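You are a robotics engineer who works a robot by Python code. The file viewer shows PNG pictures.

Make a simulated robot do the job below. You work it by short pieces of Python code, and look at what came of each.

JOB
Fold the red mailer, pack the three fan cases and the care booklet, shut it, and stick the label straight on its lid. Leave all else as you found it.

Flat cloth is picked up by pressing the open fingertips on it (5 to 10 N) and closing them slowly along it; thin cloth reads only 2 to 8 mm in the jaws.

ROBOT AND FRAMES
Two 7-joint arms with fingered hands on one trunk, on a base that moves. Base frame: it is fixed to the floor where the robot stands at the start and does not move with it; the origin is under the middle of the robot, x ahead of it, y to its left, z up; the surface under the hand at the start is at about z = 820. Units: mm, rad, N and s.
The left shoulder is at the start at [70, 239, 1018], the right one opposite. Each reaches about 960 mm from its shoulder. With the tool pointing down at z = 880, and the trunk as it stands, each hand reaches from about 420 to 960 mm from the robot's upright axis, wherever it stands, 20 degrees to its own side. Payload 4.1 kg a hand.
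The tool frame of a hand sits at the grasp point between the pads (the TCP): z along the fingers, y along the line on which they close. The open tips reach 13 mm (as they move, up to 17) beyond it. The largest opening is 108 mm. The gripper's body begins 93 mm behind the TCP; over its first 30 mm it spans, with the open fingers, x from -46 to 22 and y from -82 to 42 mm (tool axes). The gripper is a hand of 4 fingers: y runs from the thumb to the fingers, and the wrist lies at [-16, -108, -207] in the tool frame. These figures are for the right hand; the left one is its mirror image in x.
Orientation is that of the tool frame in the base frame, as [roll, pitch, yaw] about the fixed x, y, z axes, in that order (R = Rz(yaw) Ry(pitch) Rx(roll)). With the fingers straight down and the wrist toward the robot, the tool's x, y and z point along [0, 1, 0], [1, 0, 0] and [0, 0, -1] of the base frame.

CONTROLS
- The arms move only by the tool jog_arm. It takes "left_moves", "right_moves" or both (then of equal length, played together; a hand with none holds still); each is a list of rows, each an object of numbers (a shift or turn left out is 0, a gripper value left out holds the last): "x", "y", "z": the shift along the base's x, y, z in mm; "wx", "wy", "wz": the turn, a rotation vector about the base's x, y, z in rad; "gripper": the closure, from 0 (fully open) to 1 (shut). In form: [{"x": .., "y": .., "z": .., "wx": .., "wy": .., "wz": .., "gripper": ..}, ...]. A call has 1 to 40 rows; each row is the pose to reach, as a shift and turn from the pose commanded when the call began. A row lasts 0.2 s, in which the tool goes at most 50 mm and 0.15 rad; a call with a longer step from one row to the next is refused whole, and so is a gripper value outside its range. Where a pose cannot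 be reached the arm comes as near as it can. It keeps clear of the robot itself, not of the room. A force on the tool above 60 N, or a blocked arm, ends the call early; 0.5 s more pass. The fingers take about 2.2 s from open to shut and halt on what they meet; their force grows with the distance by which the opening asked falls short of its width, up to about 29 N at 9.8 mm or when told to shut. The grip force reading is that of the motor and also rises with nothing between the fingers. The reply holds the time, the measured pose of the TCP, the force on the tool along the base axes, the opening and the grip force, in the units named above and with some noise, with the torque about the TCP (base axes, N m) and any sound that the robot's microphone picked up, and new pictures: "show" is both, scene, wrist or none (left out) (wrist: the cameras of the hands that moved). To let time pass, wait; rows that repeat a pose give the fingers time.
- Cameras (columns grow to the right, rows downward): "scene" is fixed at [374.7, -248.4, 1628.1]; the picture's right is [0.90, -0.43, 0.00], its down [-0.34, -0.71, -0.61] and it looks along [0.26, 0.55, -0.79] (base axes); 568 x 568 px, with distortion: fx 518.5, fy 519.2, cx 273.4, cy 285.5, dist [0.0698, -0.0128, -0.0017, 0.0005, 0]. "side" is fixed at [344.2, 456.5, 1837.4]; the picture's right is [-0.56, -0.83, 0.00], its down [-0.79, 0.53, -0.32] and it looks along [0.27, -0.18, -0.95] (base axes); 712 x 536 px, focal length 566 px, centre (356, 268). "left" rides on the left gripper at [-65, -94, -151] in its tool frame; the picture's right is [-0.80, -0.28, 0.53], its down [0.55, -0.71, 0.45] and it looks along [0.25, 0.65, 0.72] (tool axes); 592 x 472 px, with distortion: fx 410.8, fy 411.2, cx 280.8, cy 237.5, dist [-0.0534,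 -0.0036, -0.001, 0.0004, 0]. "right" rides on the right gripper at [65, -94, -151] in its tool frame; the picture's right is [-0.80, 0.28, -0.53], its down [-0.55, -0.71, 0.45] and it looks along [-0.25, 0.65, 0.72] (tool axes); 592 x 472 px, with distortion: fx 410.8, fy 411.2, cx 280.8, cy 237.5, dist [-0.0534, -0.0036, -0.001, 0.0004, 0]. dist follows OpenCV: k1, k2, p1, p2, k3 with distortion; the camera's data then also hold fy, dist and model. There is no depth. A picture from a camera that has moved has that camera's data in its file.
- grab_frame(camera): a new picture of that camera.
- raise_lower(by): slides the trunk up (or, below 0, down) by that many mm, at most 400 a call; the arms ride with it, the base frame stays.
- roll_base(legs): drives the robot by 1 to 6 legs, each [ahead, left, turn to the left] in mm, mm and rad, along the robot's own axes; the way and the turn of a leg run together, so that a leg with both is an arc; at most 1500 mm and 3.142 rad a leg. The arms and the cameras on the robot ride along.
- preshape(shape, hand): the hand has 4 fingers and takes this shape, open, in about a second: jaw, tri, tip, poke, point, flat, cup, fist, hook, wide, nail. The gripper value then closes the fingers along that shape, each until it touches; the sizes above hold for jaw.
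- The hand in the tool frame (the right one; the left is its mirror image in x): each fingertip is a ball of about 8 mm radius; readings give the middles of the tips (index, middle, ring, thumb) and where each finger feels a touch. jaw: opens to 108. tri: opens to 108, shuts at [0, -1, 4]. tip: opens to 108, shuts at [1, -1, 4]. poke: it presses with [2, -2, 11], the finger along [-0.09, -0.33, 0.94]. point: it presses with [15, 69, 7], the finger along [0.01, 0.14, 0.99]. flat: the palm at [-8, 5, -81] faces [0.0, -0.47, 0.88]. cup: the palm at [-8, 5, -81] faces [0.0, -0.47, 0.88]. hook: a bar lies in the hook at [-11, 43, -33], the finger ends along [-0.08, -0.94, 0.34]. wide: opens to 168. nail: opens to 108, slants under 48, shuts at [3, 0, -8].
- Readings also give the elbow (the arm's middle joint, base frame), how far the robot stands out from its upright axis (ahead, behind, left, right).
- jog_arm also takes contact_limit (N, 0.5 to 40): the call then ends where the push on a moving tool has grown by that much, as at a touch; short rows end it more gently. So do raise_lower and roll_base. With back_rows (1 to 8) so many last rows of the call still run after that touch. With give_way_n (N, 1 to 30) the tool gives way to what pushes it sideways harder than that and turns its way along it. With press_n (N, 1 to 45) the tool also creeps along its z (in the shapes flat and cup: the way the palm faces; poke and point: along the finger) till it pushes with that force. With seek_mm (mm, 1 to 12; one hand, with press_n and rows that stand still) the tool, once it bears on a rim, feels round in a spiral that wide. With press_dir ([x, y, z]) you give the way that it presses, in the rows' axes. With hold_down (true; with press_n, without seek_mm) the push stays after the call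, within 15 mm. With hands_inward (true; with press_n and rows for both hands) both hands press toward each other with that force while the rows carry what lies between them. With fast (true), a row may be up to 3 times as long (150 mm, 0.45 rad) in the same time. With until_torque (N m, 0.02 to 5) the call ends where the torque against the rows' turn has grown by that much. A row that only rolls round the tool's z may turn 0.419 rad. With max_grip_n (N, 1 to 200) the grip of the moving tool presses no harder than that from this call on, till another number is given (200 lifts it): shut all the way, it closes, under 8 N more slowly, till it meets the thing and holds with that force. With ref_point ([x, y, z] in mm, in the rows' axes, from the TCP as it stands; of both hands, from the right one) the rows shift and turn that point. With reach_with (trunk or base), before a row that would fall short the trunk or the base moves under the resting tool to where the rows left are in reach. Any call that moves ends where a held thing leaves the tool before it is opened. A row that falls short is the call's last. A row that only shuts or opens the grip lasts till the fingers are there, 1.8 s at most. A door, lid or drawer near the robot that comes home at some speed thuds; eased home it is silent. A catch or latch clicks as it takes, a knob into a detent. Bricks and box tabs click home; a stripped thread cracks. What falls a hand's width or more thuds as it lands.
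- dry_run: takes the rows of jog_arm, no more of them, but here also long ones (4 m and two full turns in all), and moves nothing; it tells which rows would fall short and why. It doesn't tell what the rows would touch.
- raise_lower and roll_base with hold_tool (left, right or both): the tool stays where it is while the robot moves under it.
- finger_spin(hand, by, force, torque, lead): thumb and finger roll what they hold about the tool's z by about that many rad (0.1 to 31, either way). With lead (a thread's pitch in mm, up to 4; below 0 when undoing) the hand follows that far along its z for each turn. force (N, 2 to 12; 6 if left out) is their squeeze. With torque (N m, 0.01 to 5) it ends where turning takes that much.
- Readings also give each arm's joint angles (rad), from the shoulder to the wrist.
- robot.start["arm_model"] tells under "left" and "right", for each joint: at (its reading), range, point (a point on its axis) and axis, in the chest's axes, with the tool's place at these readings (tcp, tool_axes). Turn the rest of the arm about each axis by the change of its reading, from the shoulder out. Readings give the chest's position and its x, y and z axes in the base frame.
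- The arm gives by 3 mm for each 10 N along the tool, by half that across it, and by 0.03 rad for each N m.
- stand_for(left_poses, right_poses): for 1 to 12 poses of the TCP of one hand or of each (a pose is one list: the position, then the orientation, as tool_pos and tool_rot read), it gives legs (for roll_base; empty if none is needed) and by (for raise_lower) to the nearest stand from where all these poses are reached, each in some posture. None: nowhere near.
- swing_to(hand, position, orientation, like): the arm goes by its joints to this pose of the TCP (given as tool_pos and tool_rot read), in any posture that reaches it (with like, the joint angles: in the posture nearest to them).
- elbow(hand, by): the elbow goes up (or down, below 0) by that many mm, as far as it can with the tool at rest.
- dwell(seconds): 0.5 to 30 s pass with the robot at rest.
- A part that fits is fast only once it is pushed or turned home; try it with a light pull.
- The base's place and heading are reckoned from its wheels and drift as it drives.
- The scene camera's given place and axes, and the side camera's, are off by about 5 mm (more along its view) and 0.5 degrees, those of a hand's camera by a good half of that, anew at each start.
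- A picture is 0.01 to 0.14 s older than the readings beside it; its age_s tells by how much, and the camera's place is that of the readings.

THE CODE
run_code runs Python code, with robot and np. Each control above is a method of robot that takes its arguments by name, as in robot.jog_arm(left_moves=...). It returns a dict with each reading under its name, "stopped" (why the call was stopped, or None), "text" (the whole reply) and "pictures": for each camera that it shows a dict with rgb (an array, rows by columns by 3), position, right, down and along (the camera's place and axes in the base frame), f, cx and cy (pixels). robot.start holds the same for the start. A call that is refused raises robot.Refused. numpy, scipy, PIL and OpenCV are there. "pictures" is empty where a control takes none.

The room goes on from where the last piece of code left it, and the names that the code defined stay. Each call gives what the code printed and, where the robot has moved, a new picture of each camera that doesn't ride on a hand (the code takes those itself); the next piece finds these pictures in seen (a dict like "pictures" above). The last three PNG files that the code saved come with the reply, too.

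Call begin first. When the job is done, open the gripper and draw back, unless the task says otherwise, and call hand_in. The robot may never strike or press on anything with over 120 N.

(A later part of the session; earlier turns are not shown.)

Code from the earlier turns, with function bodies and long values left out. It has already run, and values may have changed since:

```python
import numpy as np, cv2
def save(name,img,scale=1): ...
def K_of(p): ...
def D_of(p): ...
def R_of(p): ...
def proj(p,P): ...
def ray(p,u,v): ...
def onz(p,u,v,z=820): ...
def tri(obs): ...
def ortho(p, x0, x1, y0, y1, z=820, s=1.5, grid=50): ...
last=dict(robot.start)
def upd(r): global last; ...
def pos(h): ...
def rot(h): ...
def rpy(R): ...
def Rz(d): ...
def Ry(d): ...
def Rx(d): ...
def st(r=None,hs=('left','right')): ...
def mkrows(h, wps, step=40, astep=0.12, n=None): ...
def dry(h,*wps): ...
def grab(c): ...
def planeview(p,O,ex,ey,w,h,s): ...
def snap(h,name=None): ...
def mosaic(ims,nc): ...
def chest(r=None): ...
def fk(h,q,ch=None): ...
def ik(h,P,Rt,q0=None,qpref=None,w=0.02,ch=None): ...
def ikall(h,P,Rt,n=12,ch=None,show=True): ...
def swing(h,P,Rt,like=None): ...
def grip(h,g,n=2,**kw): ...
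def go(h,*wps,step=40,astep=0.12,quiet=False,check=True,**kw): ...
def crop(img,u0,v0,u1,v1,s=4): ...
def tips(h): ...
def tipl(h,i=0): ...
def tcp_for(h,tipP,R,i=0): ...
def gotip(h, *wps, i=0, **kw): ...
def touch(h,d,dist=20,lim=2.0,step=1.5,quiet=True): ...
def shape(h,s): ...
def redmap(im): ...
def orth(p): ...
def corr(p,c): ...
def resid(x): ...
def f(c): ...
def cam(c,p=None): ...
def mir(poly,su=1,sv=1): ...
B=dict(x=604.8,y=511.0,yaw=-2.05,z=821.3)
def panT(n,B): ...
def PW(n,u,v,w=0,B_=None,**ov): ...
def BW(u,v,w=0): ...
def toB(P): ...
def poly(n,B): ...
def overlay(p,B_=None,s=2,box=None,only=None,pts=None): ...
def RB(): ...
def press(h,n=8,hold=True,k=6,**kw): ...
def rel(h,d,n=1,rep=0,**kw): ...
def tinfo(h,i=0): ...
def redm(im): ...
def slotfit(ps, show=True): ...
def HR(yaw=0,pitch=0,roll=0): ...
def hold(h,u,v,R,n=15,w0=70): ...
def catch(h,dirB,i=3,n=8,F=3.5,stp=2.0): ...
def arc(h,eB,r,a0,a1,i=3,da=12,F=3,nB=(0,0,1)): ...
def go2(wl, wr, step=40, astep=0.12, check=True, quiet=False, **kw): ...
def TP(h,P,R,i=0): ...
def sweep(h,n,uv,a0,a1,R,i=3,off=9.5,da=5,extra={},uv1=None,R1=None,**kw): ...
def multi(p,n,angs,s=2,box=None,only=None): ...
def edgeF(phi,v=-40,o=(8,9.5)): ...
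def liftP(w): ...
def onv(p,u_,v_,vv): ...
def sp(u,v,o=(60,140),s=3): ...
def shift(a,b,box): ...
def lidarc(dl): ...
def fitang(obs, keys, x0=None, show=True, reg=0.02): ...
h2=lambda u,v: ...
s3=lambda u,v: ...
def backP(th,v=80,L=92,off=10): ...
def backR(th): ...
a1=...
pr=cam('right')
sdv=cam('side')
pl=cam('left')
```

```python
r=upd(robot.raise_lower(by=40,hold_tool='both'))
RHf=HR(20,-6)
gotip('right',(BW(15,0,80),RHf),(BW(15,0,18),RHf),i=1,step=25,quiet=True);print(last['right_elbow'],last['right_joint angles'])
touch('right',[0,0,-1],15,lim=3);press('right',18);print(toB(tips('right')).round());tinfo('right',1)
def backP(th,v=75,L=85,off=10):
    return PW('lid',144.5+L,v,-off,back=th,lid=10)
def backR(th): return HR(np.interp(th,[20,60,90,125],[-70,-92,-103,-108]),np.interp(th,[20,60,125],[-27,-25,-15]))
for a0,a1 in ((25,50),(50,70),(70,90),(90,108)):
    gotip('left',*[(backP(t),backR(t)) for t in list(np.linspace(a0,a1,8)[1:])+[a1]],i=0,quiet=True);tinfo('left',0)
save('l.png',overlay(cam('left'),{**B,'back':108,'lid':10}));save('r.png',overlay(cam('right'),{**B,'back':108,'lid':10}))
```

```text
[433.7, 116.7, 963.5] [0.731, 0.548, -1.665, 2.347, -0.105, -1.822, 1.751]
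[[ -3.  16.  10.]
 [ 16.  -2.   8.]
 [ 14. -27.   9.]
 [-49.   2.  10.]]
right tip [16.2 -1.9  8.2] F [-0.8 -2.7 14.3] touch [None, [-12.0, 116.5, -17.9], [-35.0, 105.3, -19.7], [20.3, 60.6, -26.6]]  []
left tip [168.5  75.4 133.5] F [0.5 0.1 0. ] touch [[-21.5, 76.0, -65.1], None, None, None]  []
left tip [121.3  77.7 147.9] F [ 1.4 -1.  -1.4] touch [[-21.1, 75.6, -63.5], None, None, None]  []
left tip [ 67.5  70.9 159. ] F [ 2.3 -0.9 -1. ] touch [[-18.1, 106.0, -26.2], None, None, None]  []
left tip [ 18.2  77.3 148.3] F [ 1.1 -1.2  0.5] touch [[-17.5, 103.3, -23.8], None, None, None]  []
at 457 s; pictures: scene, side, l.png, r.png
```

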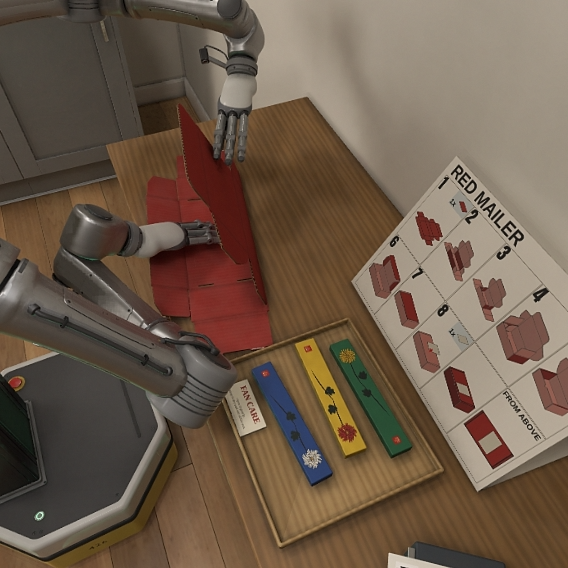

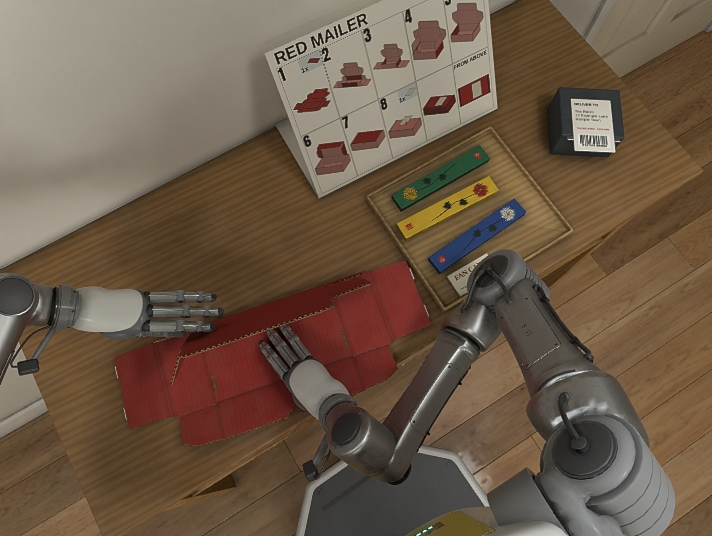

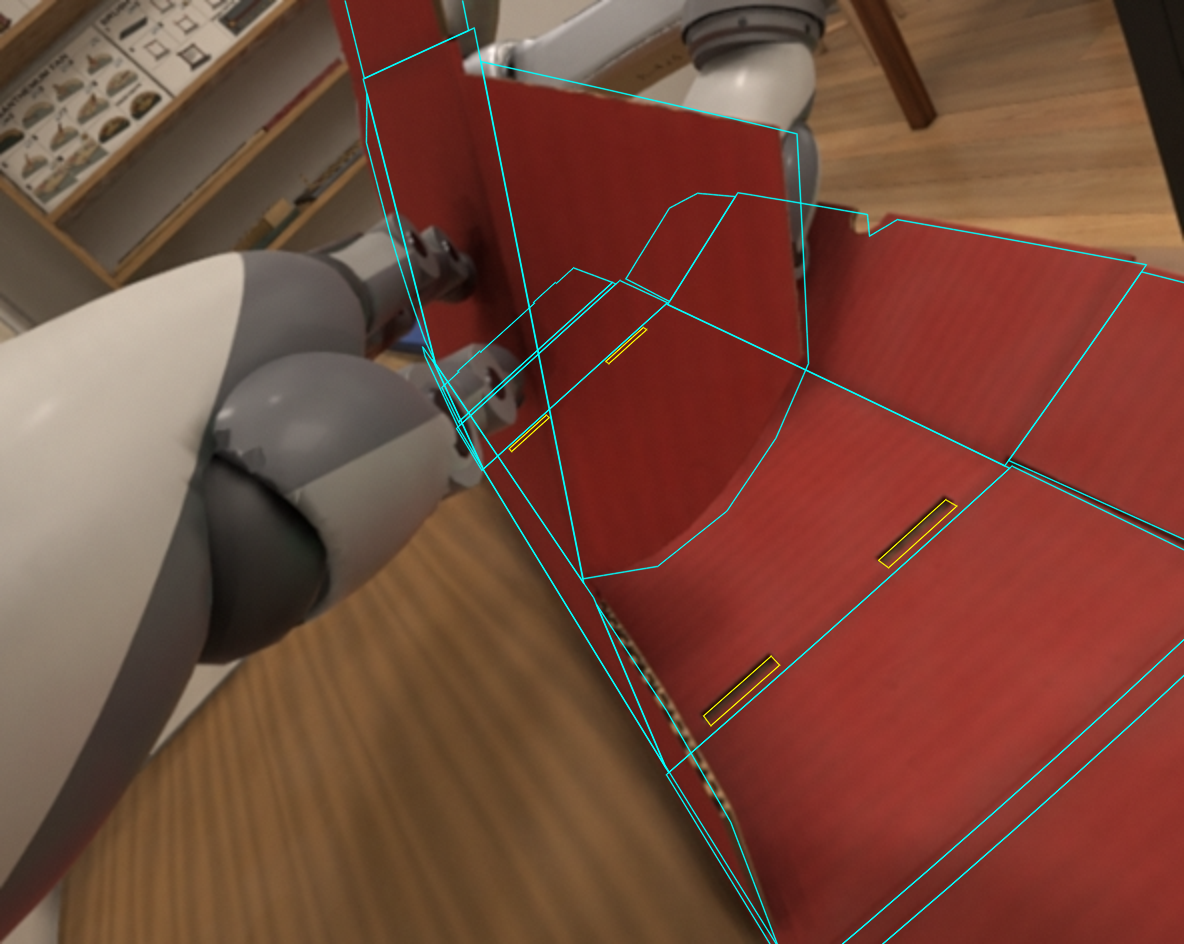

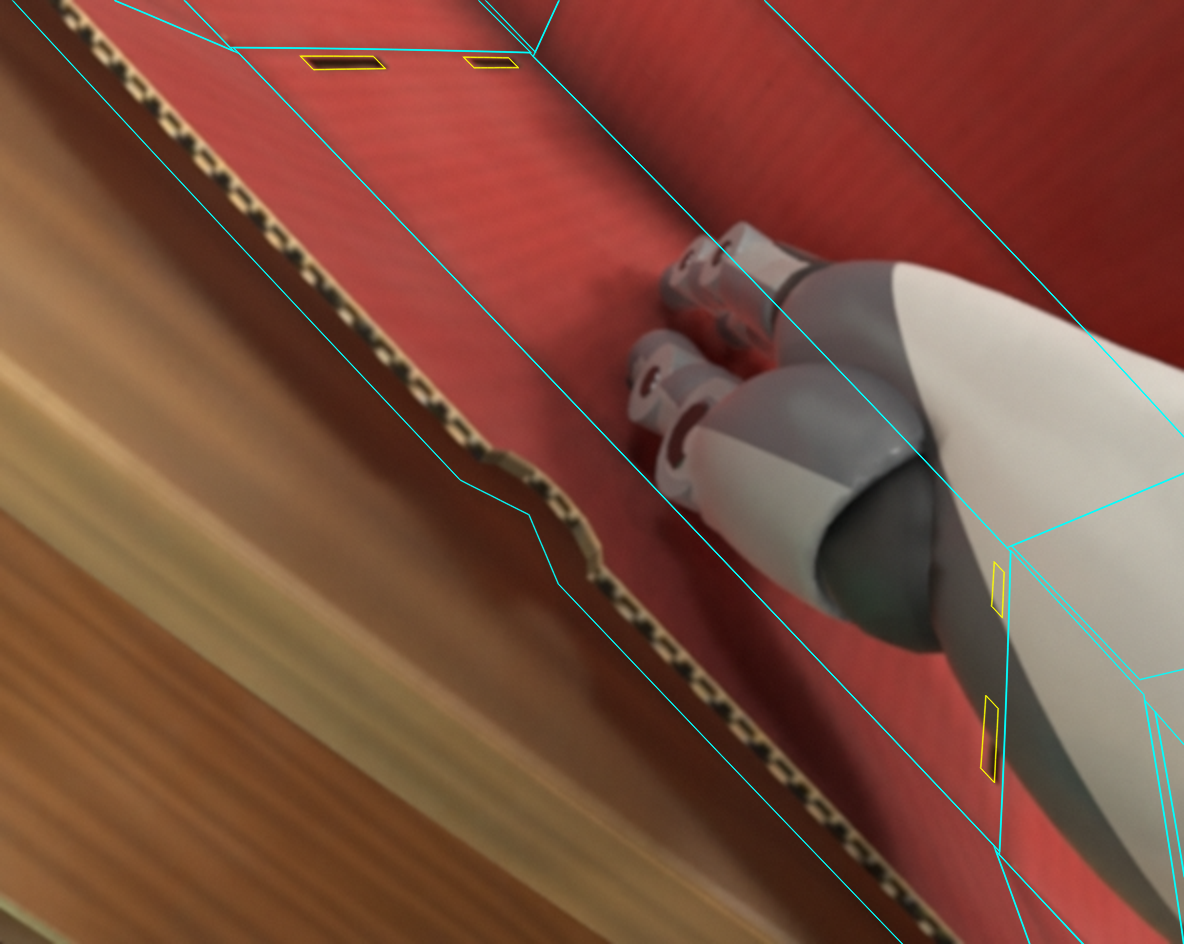

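```python
def backto(a0,a1,da=3):
    n=int(np.ceil(abs(a1-a0)/da))
    gotip('left',*[(backP(t),backR(t)) for t in list(np.linspace(a0,a1,n+1)[1:])+[a1]],i=0,quiet=True);tinfo('left',0)
backto(108,55,4);upd(robot.dwell(seconds=1.5))
pl=cam('left');sdv=cam('side')
save('l.png',multi(pl,'back',[70,75,80,85],only=['back','lid','ebL']));save('s.png',multi(sdv,'back',[70,75,80,85],only=['tuck'],s=4,box=(120,200,420,420)))
```

```text
left tip [155.7  73.8 129.9] F [ 0.7 -1.1 -0.2] touch None  []
at 463 s; pictures: scene, side, l.png, s.png
```

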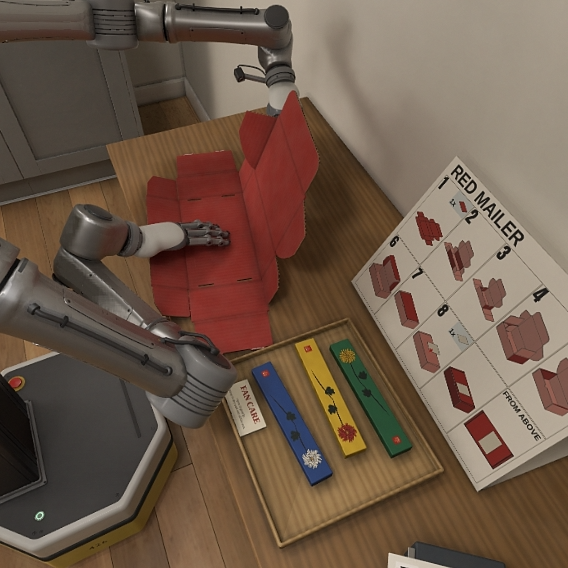

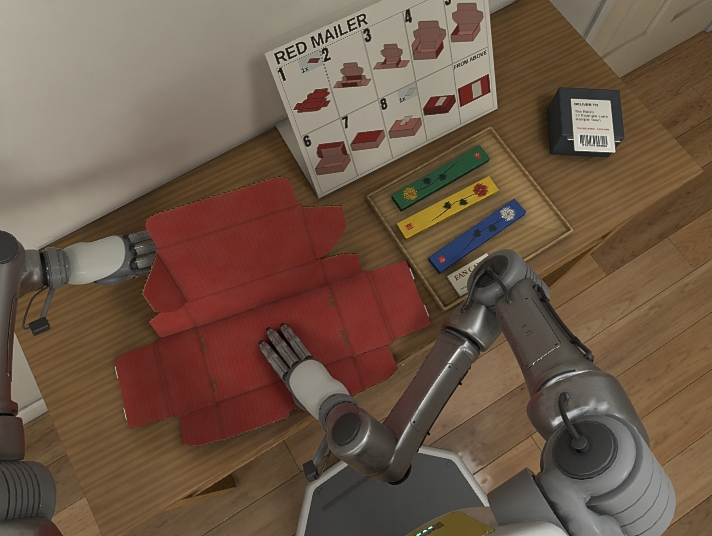

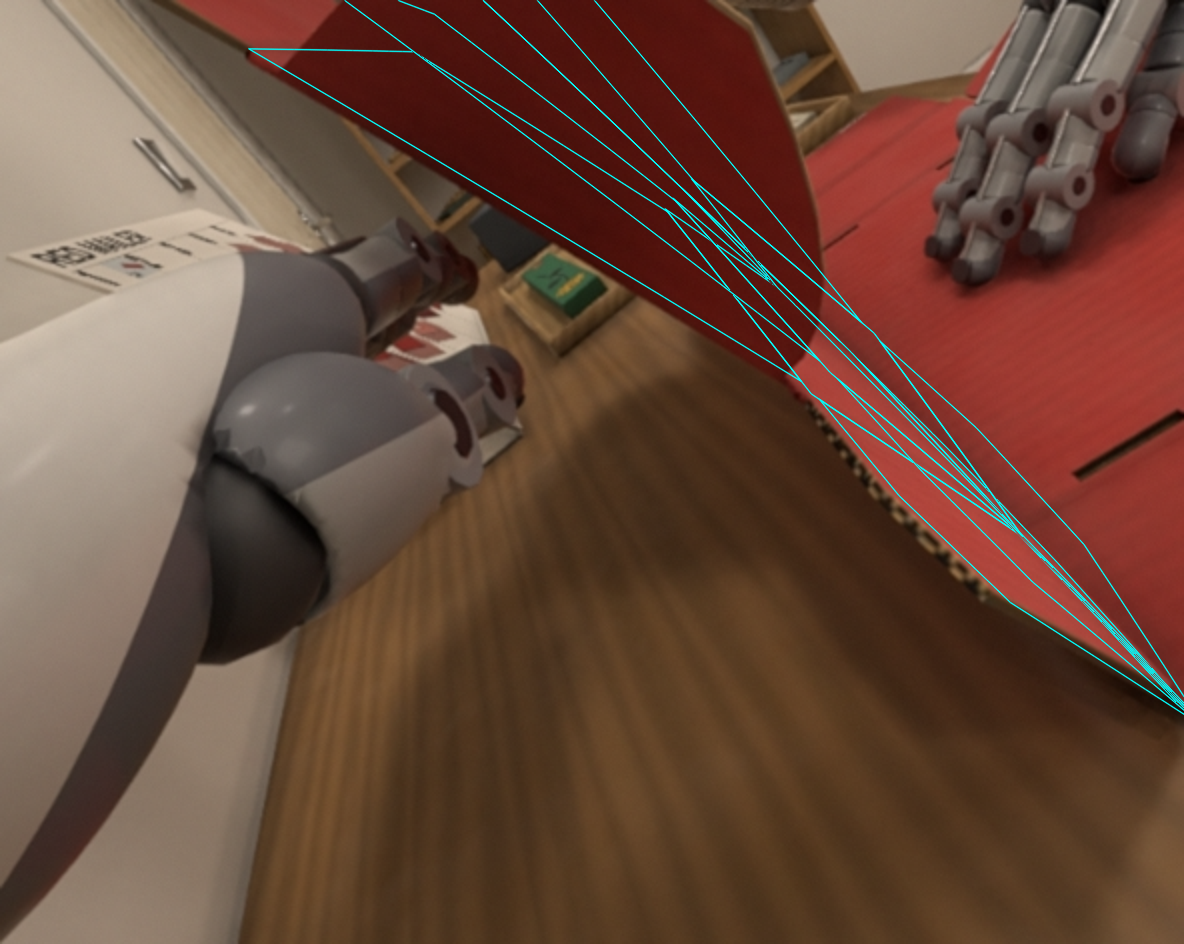

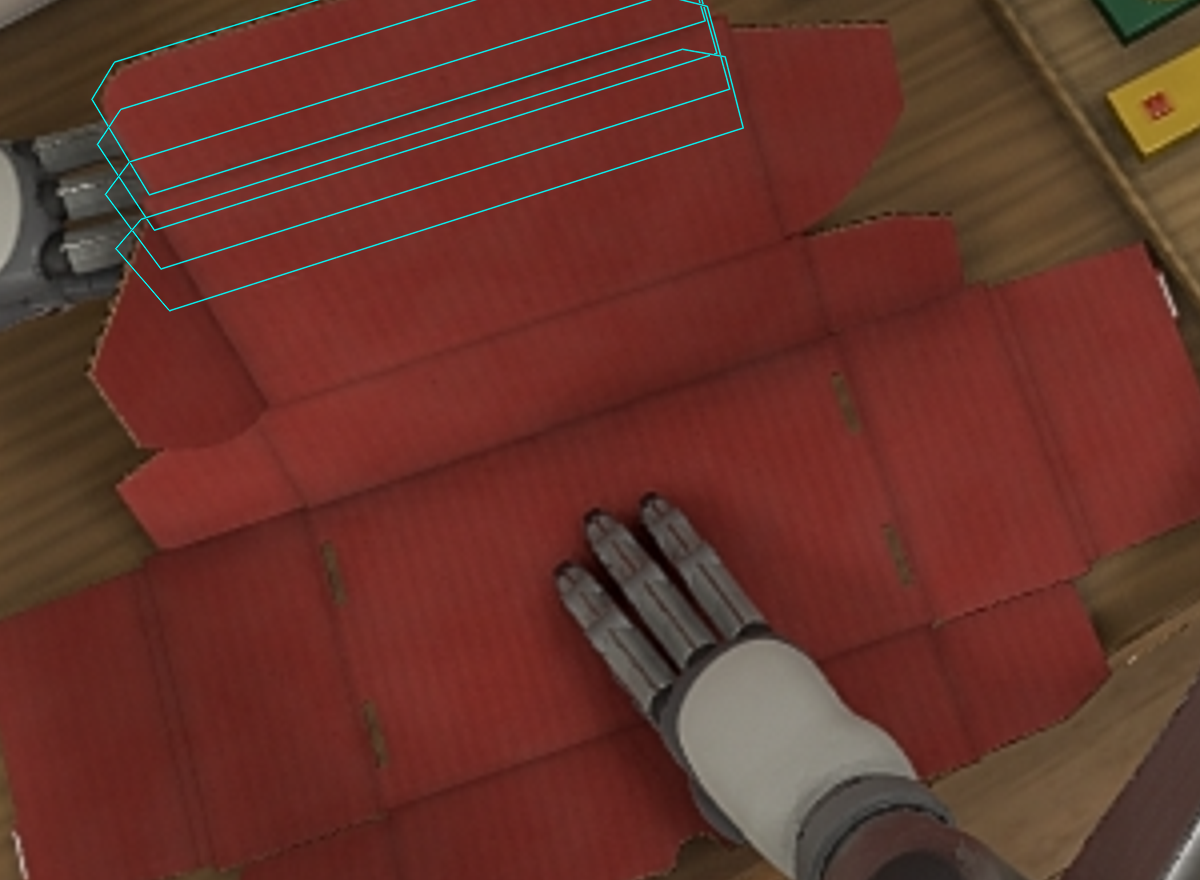

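```python
backto(55,105,4);backto(105,126,2.5)
pl=cam('left');save('l0.png',overlay(pl,{**B,'back':126,'lid':10}))
backto(126,68,4);upd(robot.dwell(seconds=1.5))
pl=cam('left');sdv=cam('side')
save('l.png',multi(pl,'back',[80,85,90],only=['back','lid','ebL']));save('s.png',multi(sdv,'back',[80,85,90],only=['tuck'],s=4,box=(120,180,420,420)))
```

```text
left tip [ 25.   73.1 157.4] F [ 1.3 -0.1 -0.2] touch [[-19.3, 104.8, -27.9], None, None, None]  []
left tip [-23.2  75.6 125.4] F [ 0.7 -0.   0.4] touch [[-16.8, 104.8, -24.6], None, None, None]  []
left tip [124.   74.8 144.6] F [-0.3  0.9  0.2] touch None  []
at 474 s; pictures: scene, side, l0.png, l.png, s.png
```

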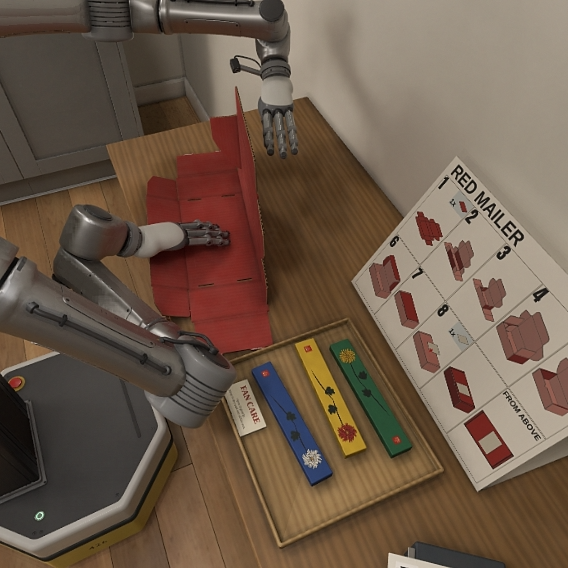

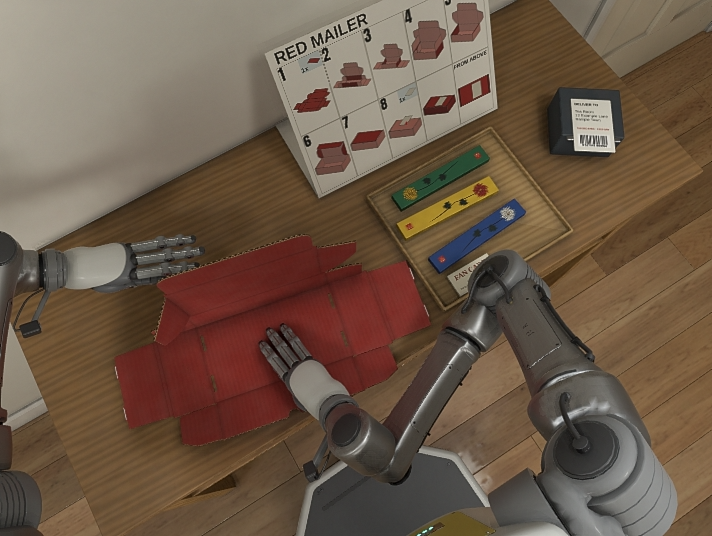

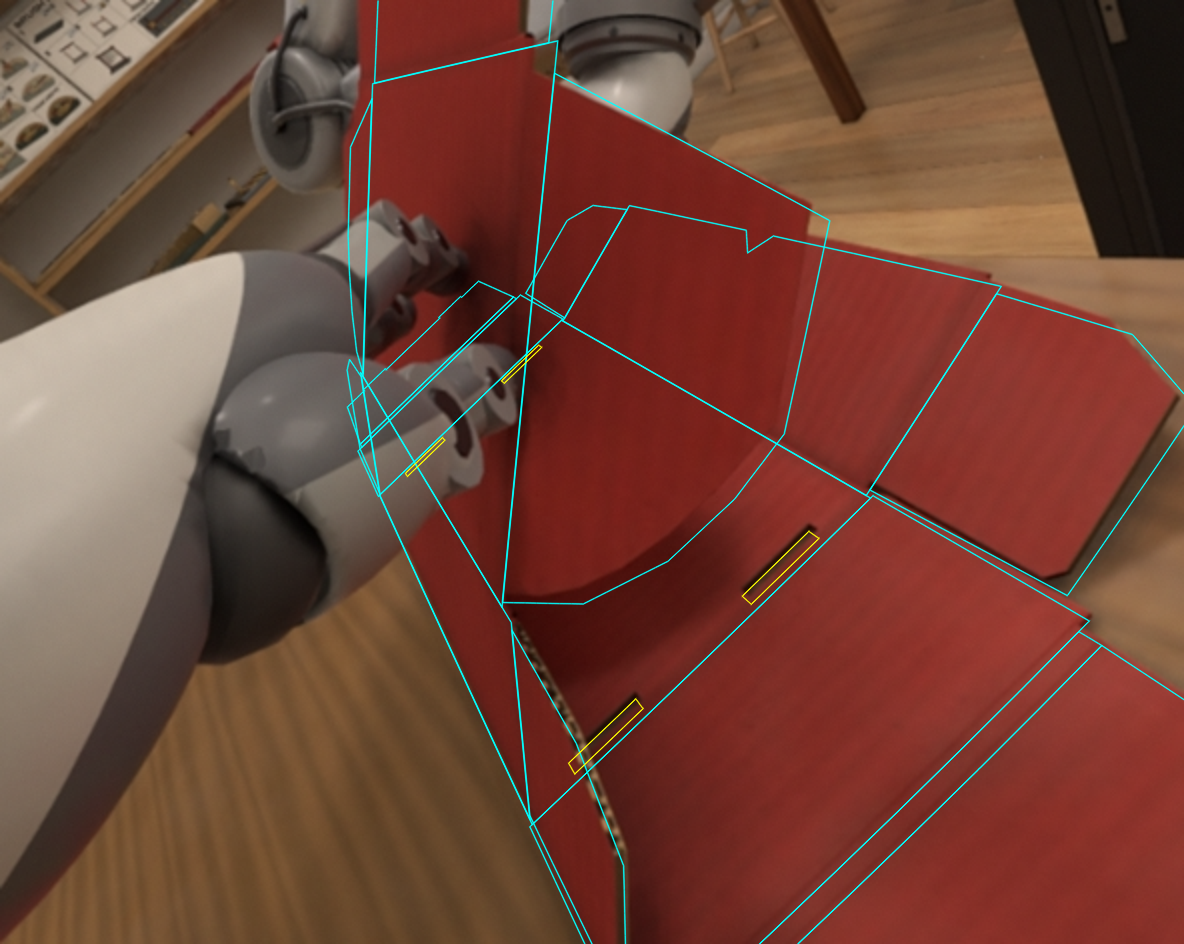

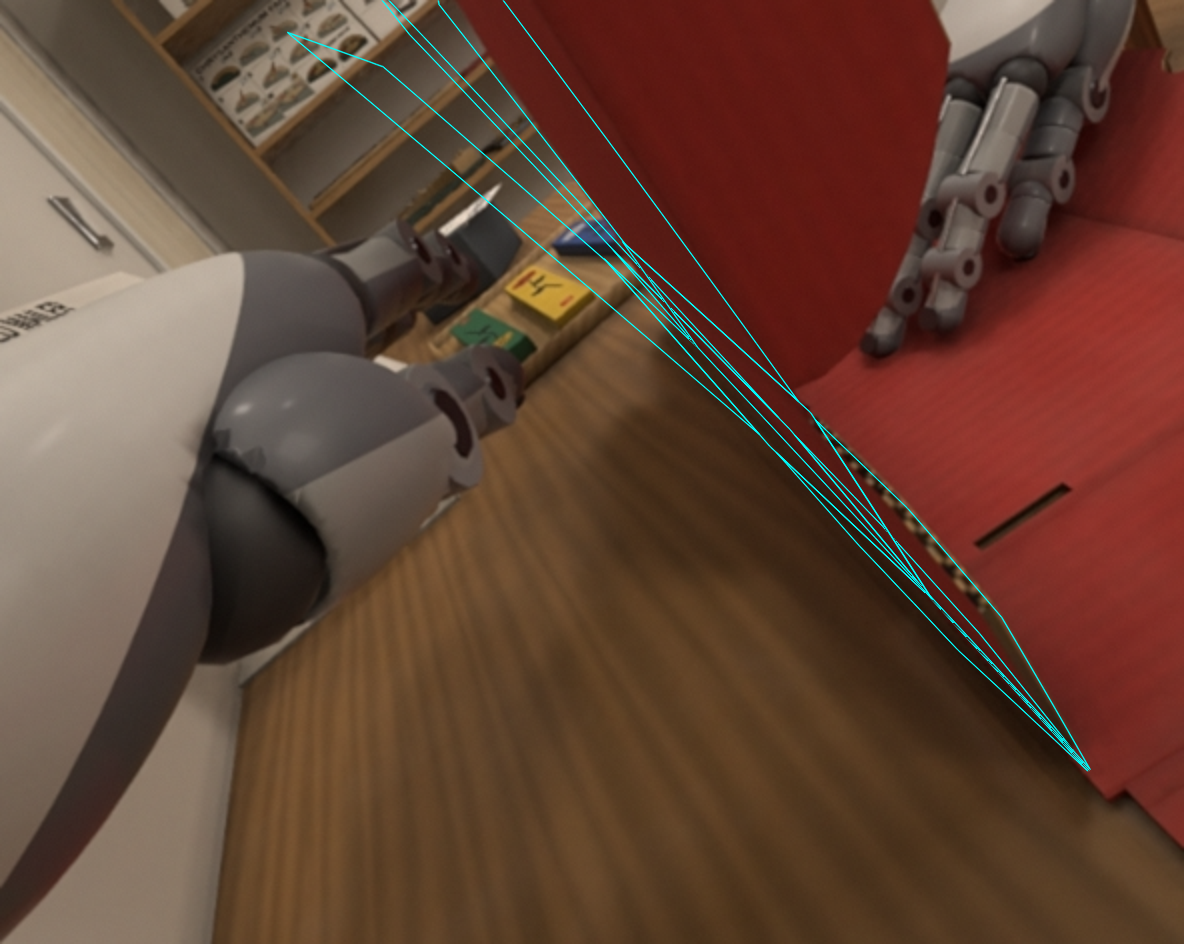

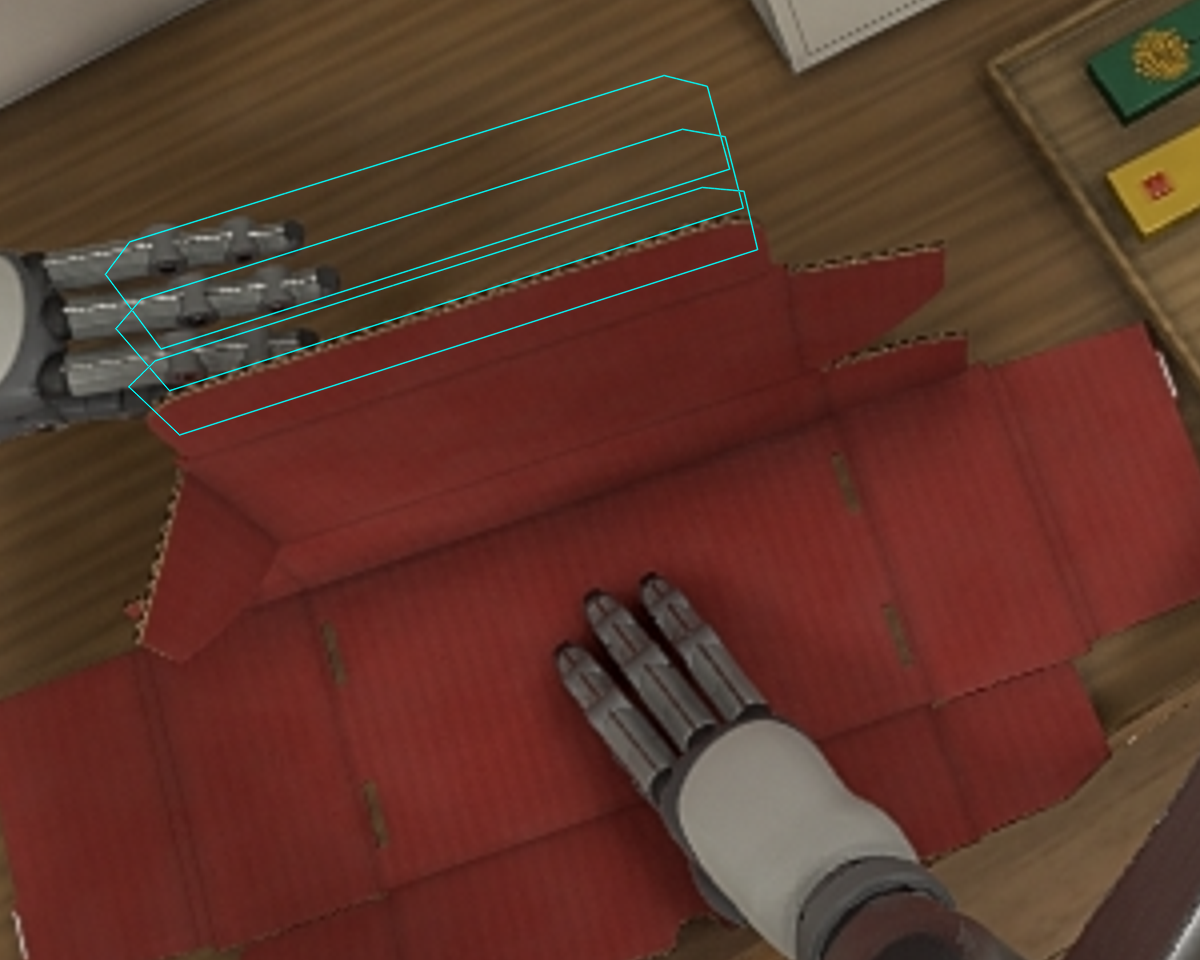

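```python
B.update(back=89,lid=2,front=20)
gotip('left',(BW(130,260,160),HR(-85,-20)),(BW(-20,300,180),HR(-50,-10)),i=0,quiet=True)
rel('right',[0,0,90],n=5)
r=upd(robot.roll_base(legs=[[-100,0,0]],hold_tool='both'));st(r);print(r['robot x, y, heading'],r['right_elbow'])
r=upd(robot.elbow(hand='right',by=150));print(r['right_elbow'])
RHf=HR(88,-6)
gotip('right',(BW(-10,-20,90),HR(55,-6)),(BW(12,0,70),RHf),i=1,quiet=True);print(last['right_elbow'],last['right_joint angles'])
pr=cam('right');pl=cam('left');slotfit([pr,pl])
save('l.png',overlay(pl));save('r.png',overlay(pr))
```

```text
t 481.5 stopped: None sound: []
  left [624.3 866.6 956.7] [169.9   0.2  25.7] F [-0.2, 0.3, 0.4] gap 104.0 gf 0.0
  right [497.8 474.7 868.9] [174.1   0.2  95.3] F [0.5, -0.2, 0.2] gap 103.8 gf 0.1
[-1.7, 501.4, -0.001] [370.3, 111.0, 1015.9]
[438.2, 127.0, 1159.7]
[384.5, 24.8, 1264.9] [1.491, 1.044, -2.145, 1.873, 0.115, 0.106, 1.206]
fit [589.49 479.3  -14.54] 1437
at 485 s; pictures: scene, side, l.png, r.png
```

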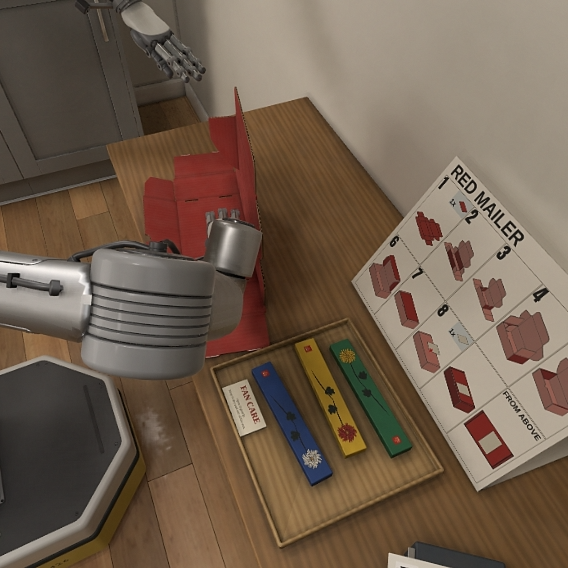

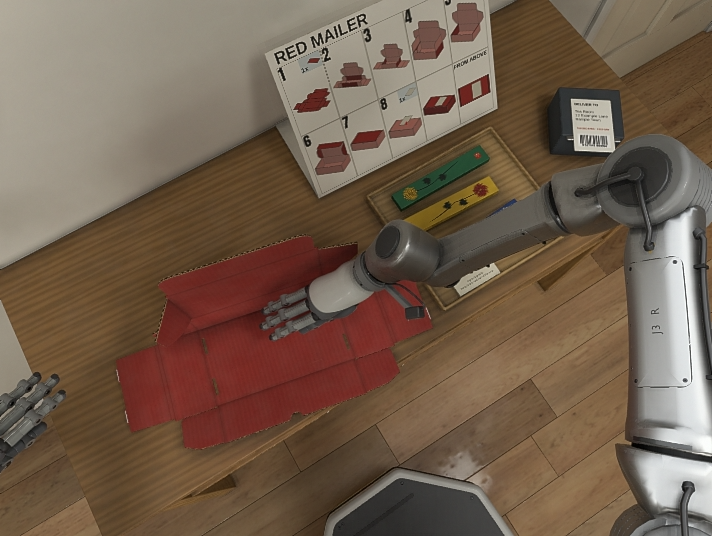

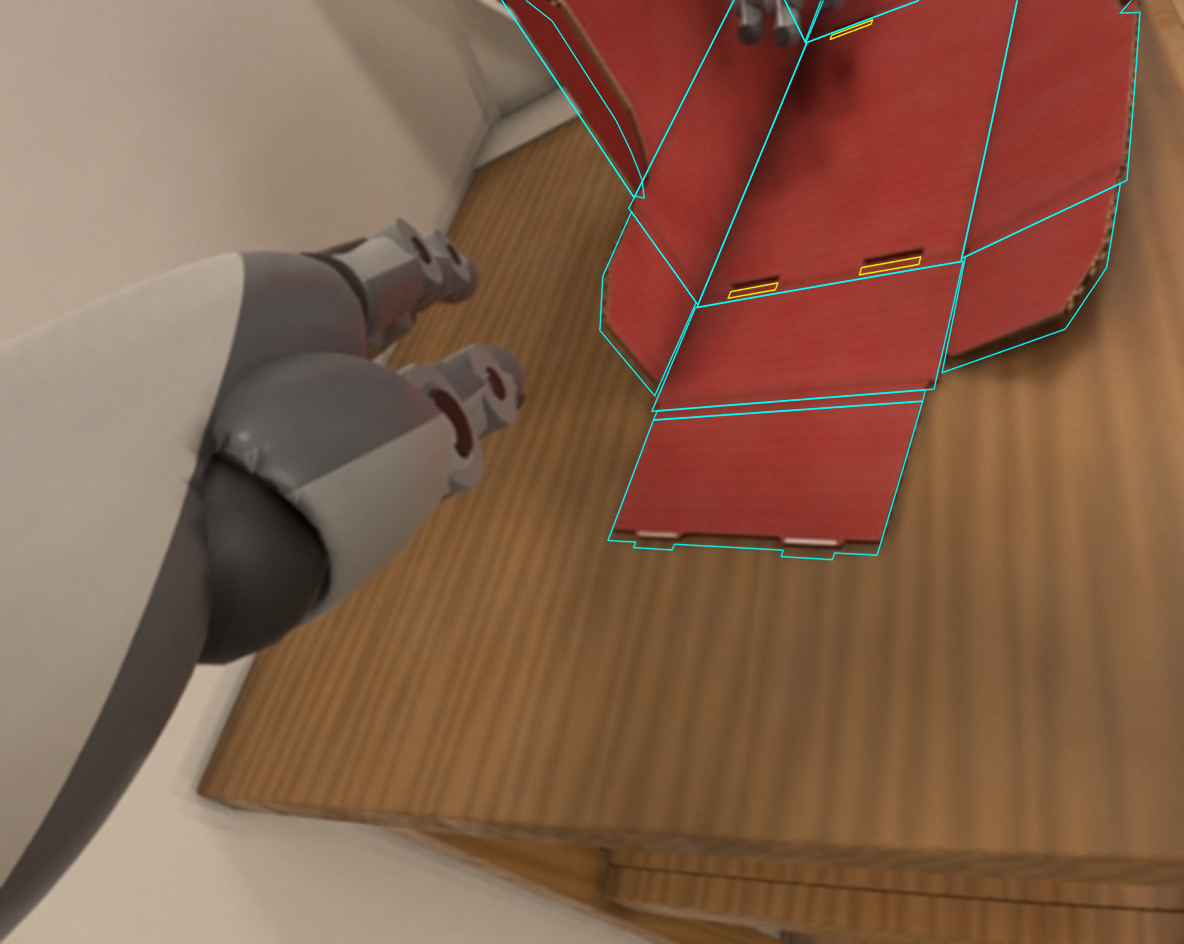

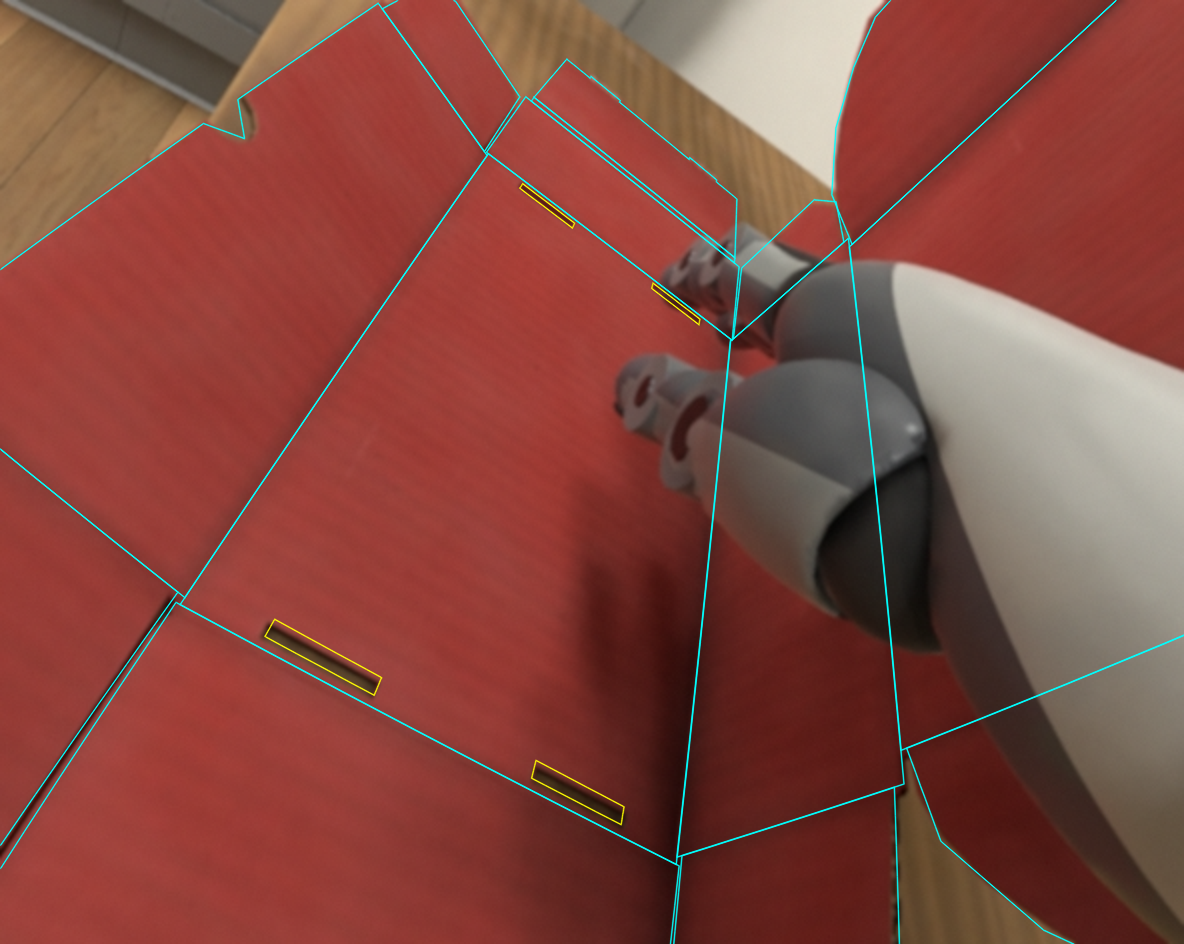

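```python
def look(*cs):
    upd(robot.dwell(seconds=0.6));return [cam(c) for c in cs]
RHf=HR(88,-6)
gotip('right',(BW(6,5,18),RHf),i=1,step=15,quiet=True)
touch('right',[0,0,-1],15,lim=3);press('right',22);print(toB(tips('right')).round());tinfo('right',1)
shape('left','nail');grip('left',0.58);upd(robot.dwell(seconds=0.5))
pr,sdv=look('right','side');slotfit([pr,sdv])
Rn=HR(5,-32)
for P in (BW(-170,40,60),BW(-138,40,11),BW(-42,40,57)):
    q,e,a,pts=ik('left',tcp_for('left',P,Rn,3),Rn);print(q.round(2),round(e,1),pts[3].round(),pts[5].round())
gotip('left',(BW(-130,170,130),HR(-10,-15)),(BW(-175,40,70),Rn),(BW(-170,40,12),Rn),i=3,step=25);print(last['left_elbow'],last['left_joint angles'])
pl,=look('left');save('l.png',multi(pl,'front',[15,20,25]))
```

```text
[[-16.  -5.   7.]
 [  8.   7.   8.]
 [ 31.  -5.   9.]
 [-20. -52.  11.]]
right tip [8.1 6.7 7.8] F [ 0.8 -0.9 19.5] touch [[11.9, 102.4, -19.7], [-10.7, 114.2, -17.6], [-34.8, 103.9, -18.5], [19.3, 60.3, -26.0]]  []
fit [590.45 477.31 -14.27] 1599
[-0.    0.3  -0.57  2.46  2.81  1.22 -2.62] 4.9 [ 94. 838. 844.] [ 270.  594. 1003.]
[ 0.46  0.63 -1.02  2.33  2.78  1.41 -1.98] 0.0 [257. 928. 935.] [300. 592. 959.]
[ 0.27  0.23 -0.53  2.14  2.81  1.18 -2.55] 4.3 [201. 803. 859.] [385. 552. 996.]
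t 501.7 stopped: None sound: []
  left [465.2 550.7 842.1] [148.2   0.1  80.7] F [0.7, -0.1, -0.1] gap 47.1 gf 0.0
[217.0, 925.5, 911.2] [0.367, 0.613, -1.368, 2.194, -0.721, -1.405, 1.447]
at 502 s; pictures: scene, side, l.png
```

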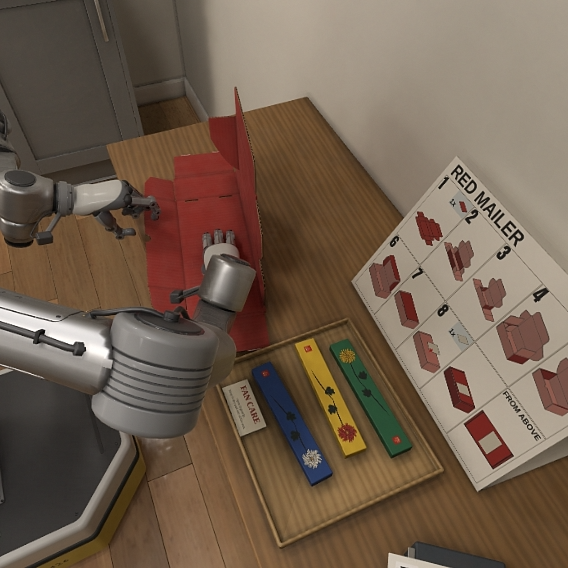

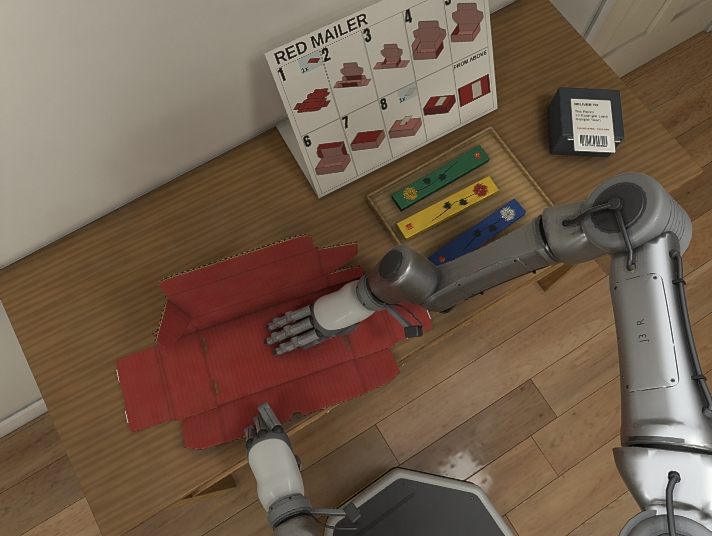

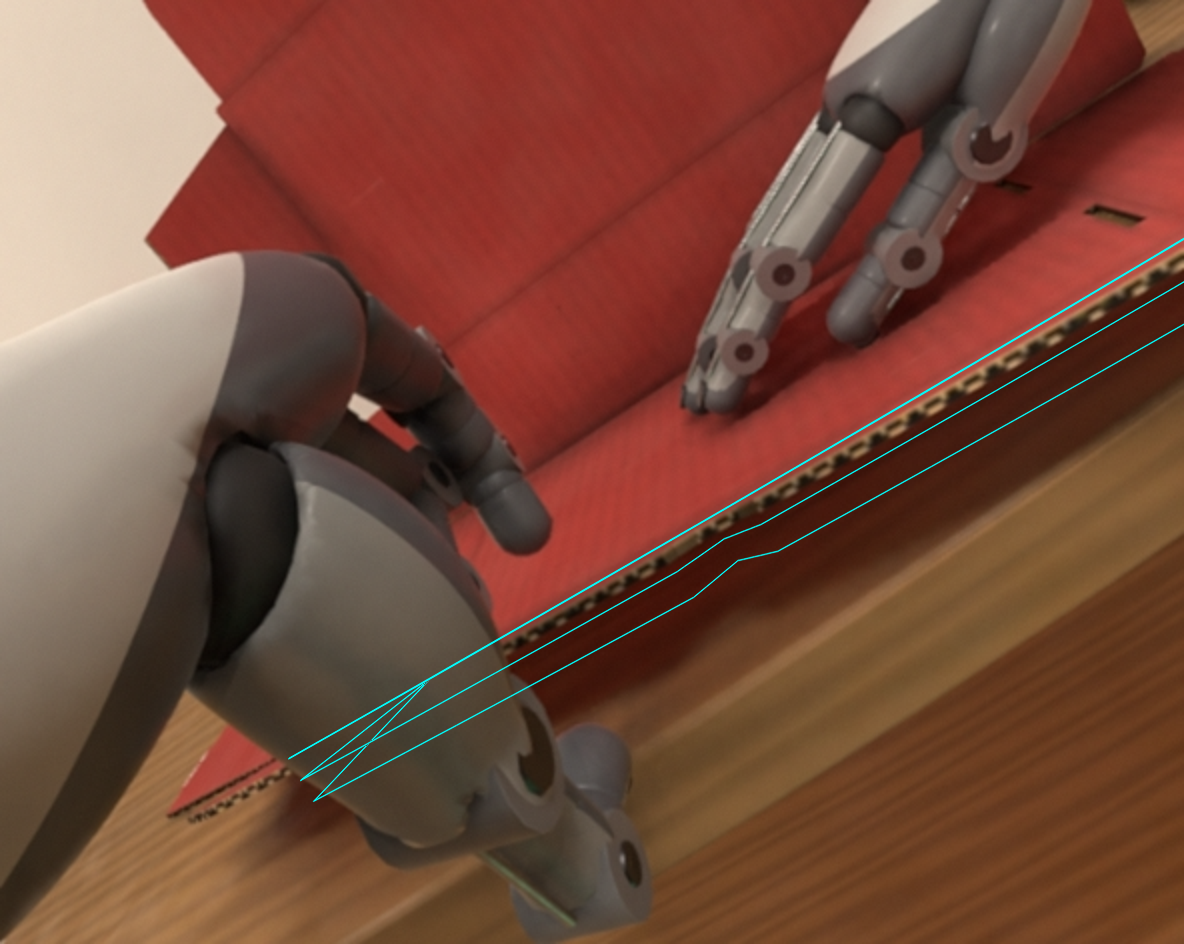

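```python
gotip('left',(PW('front',-136,40,-10,front=19),Rn),i=3,step=6,quiet=True);tinfo('left',3)
sweep('left','front',(-136,40),20,60,Rn)
sweep('left','front',(-136,40),60,95,Rn,off=10)
sweep('left','front',(-136,40),95,121,Rn,off=11,da=3)
pr,=look('right');save('r0.png',multi(pr,'front',[115,120,125]))
sweep('left','front',(-136,40),121,65,Rn,off=11)
upd(robot.dwell(seconds=1))
pr,pl=look('right','left');save('r.png',multi(pr,'front',[80,85,90]));save('l.png',multi(pl,'front',[80,85,90]))
```

```text
left tip [-135.1   39.7   10.9] F [-0.6  0.2  0. ] touch None  []
60 left tip [-112.3   39.8   51.3] F [-1.6  0.5 -3.7] touch [None, None, None, [0.5, -24.7, -8.6]]  []
95 left tip [-76.7  40.   66.4] F [-3.1  0.  -0.8] touch [None, None, None, [-3.4, -27.4, 0.4]]  []
121 left tip [-50.6  39.9  62.2] F [-8.2 -1.1  2.1] touch [None, None, None, [-2.9, -28.5, 0.6]]  []
65 left tip [-106.    40.7   49.5] F [-0.4 -0.3  0. ] touch None  []
at 518 s; pictures: scene, side, r0.png, r.png, l.png
```

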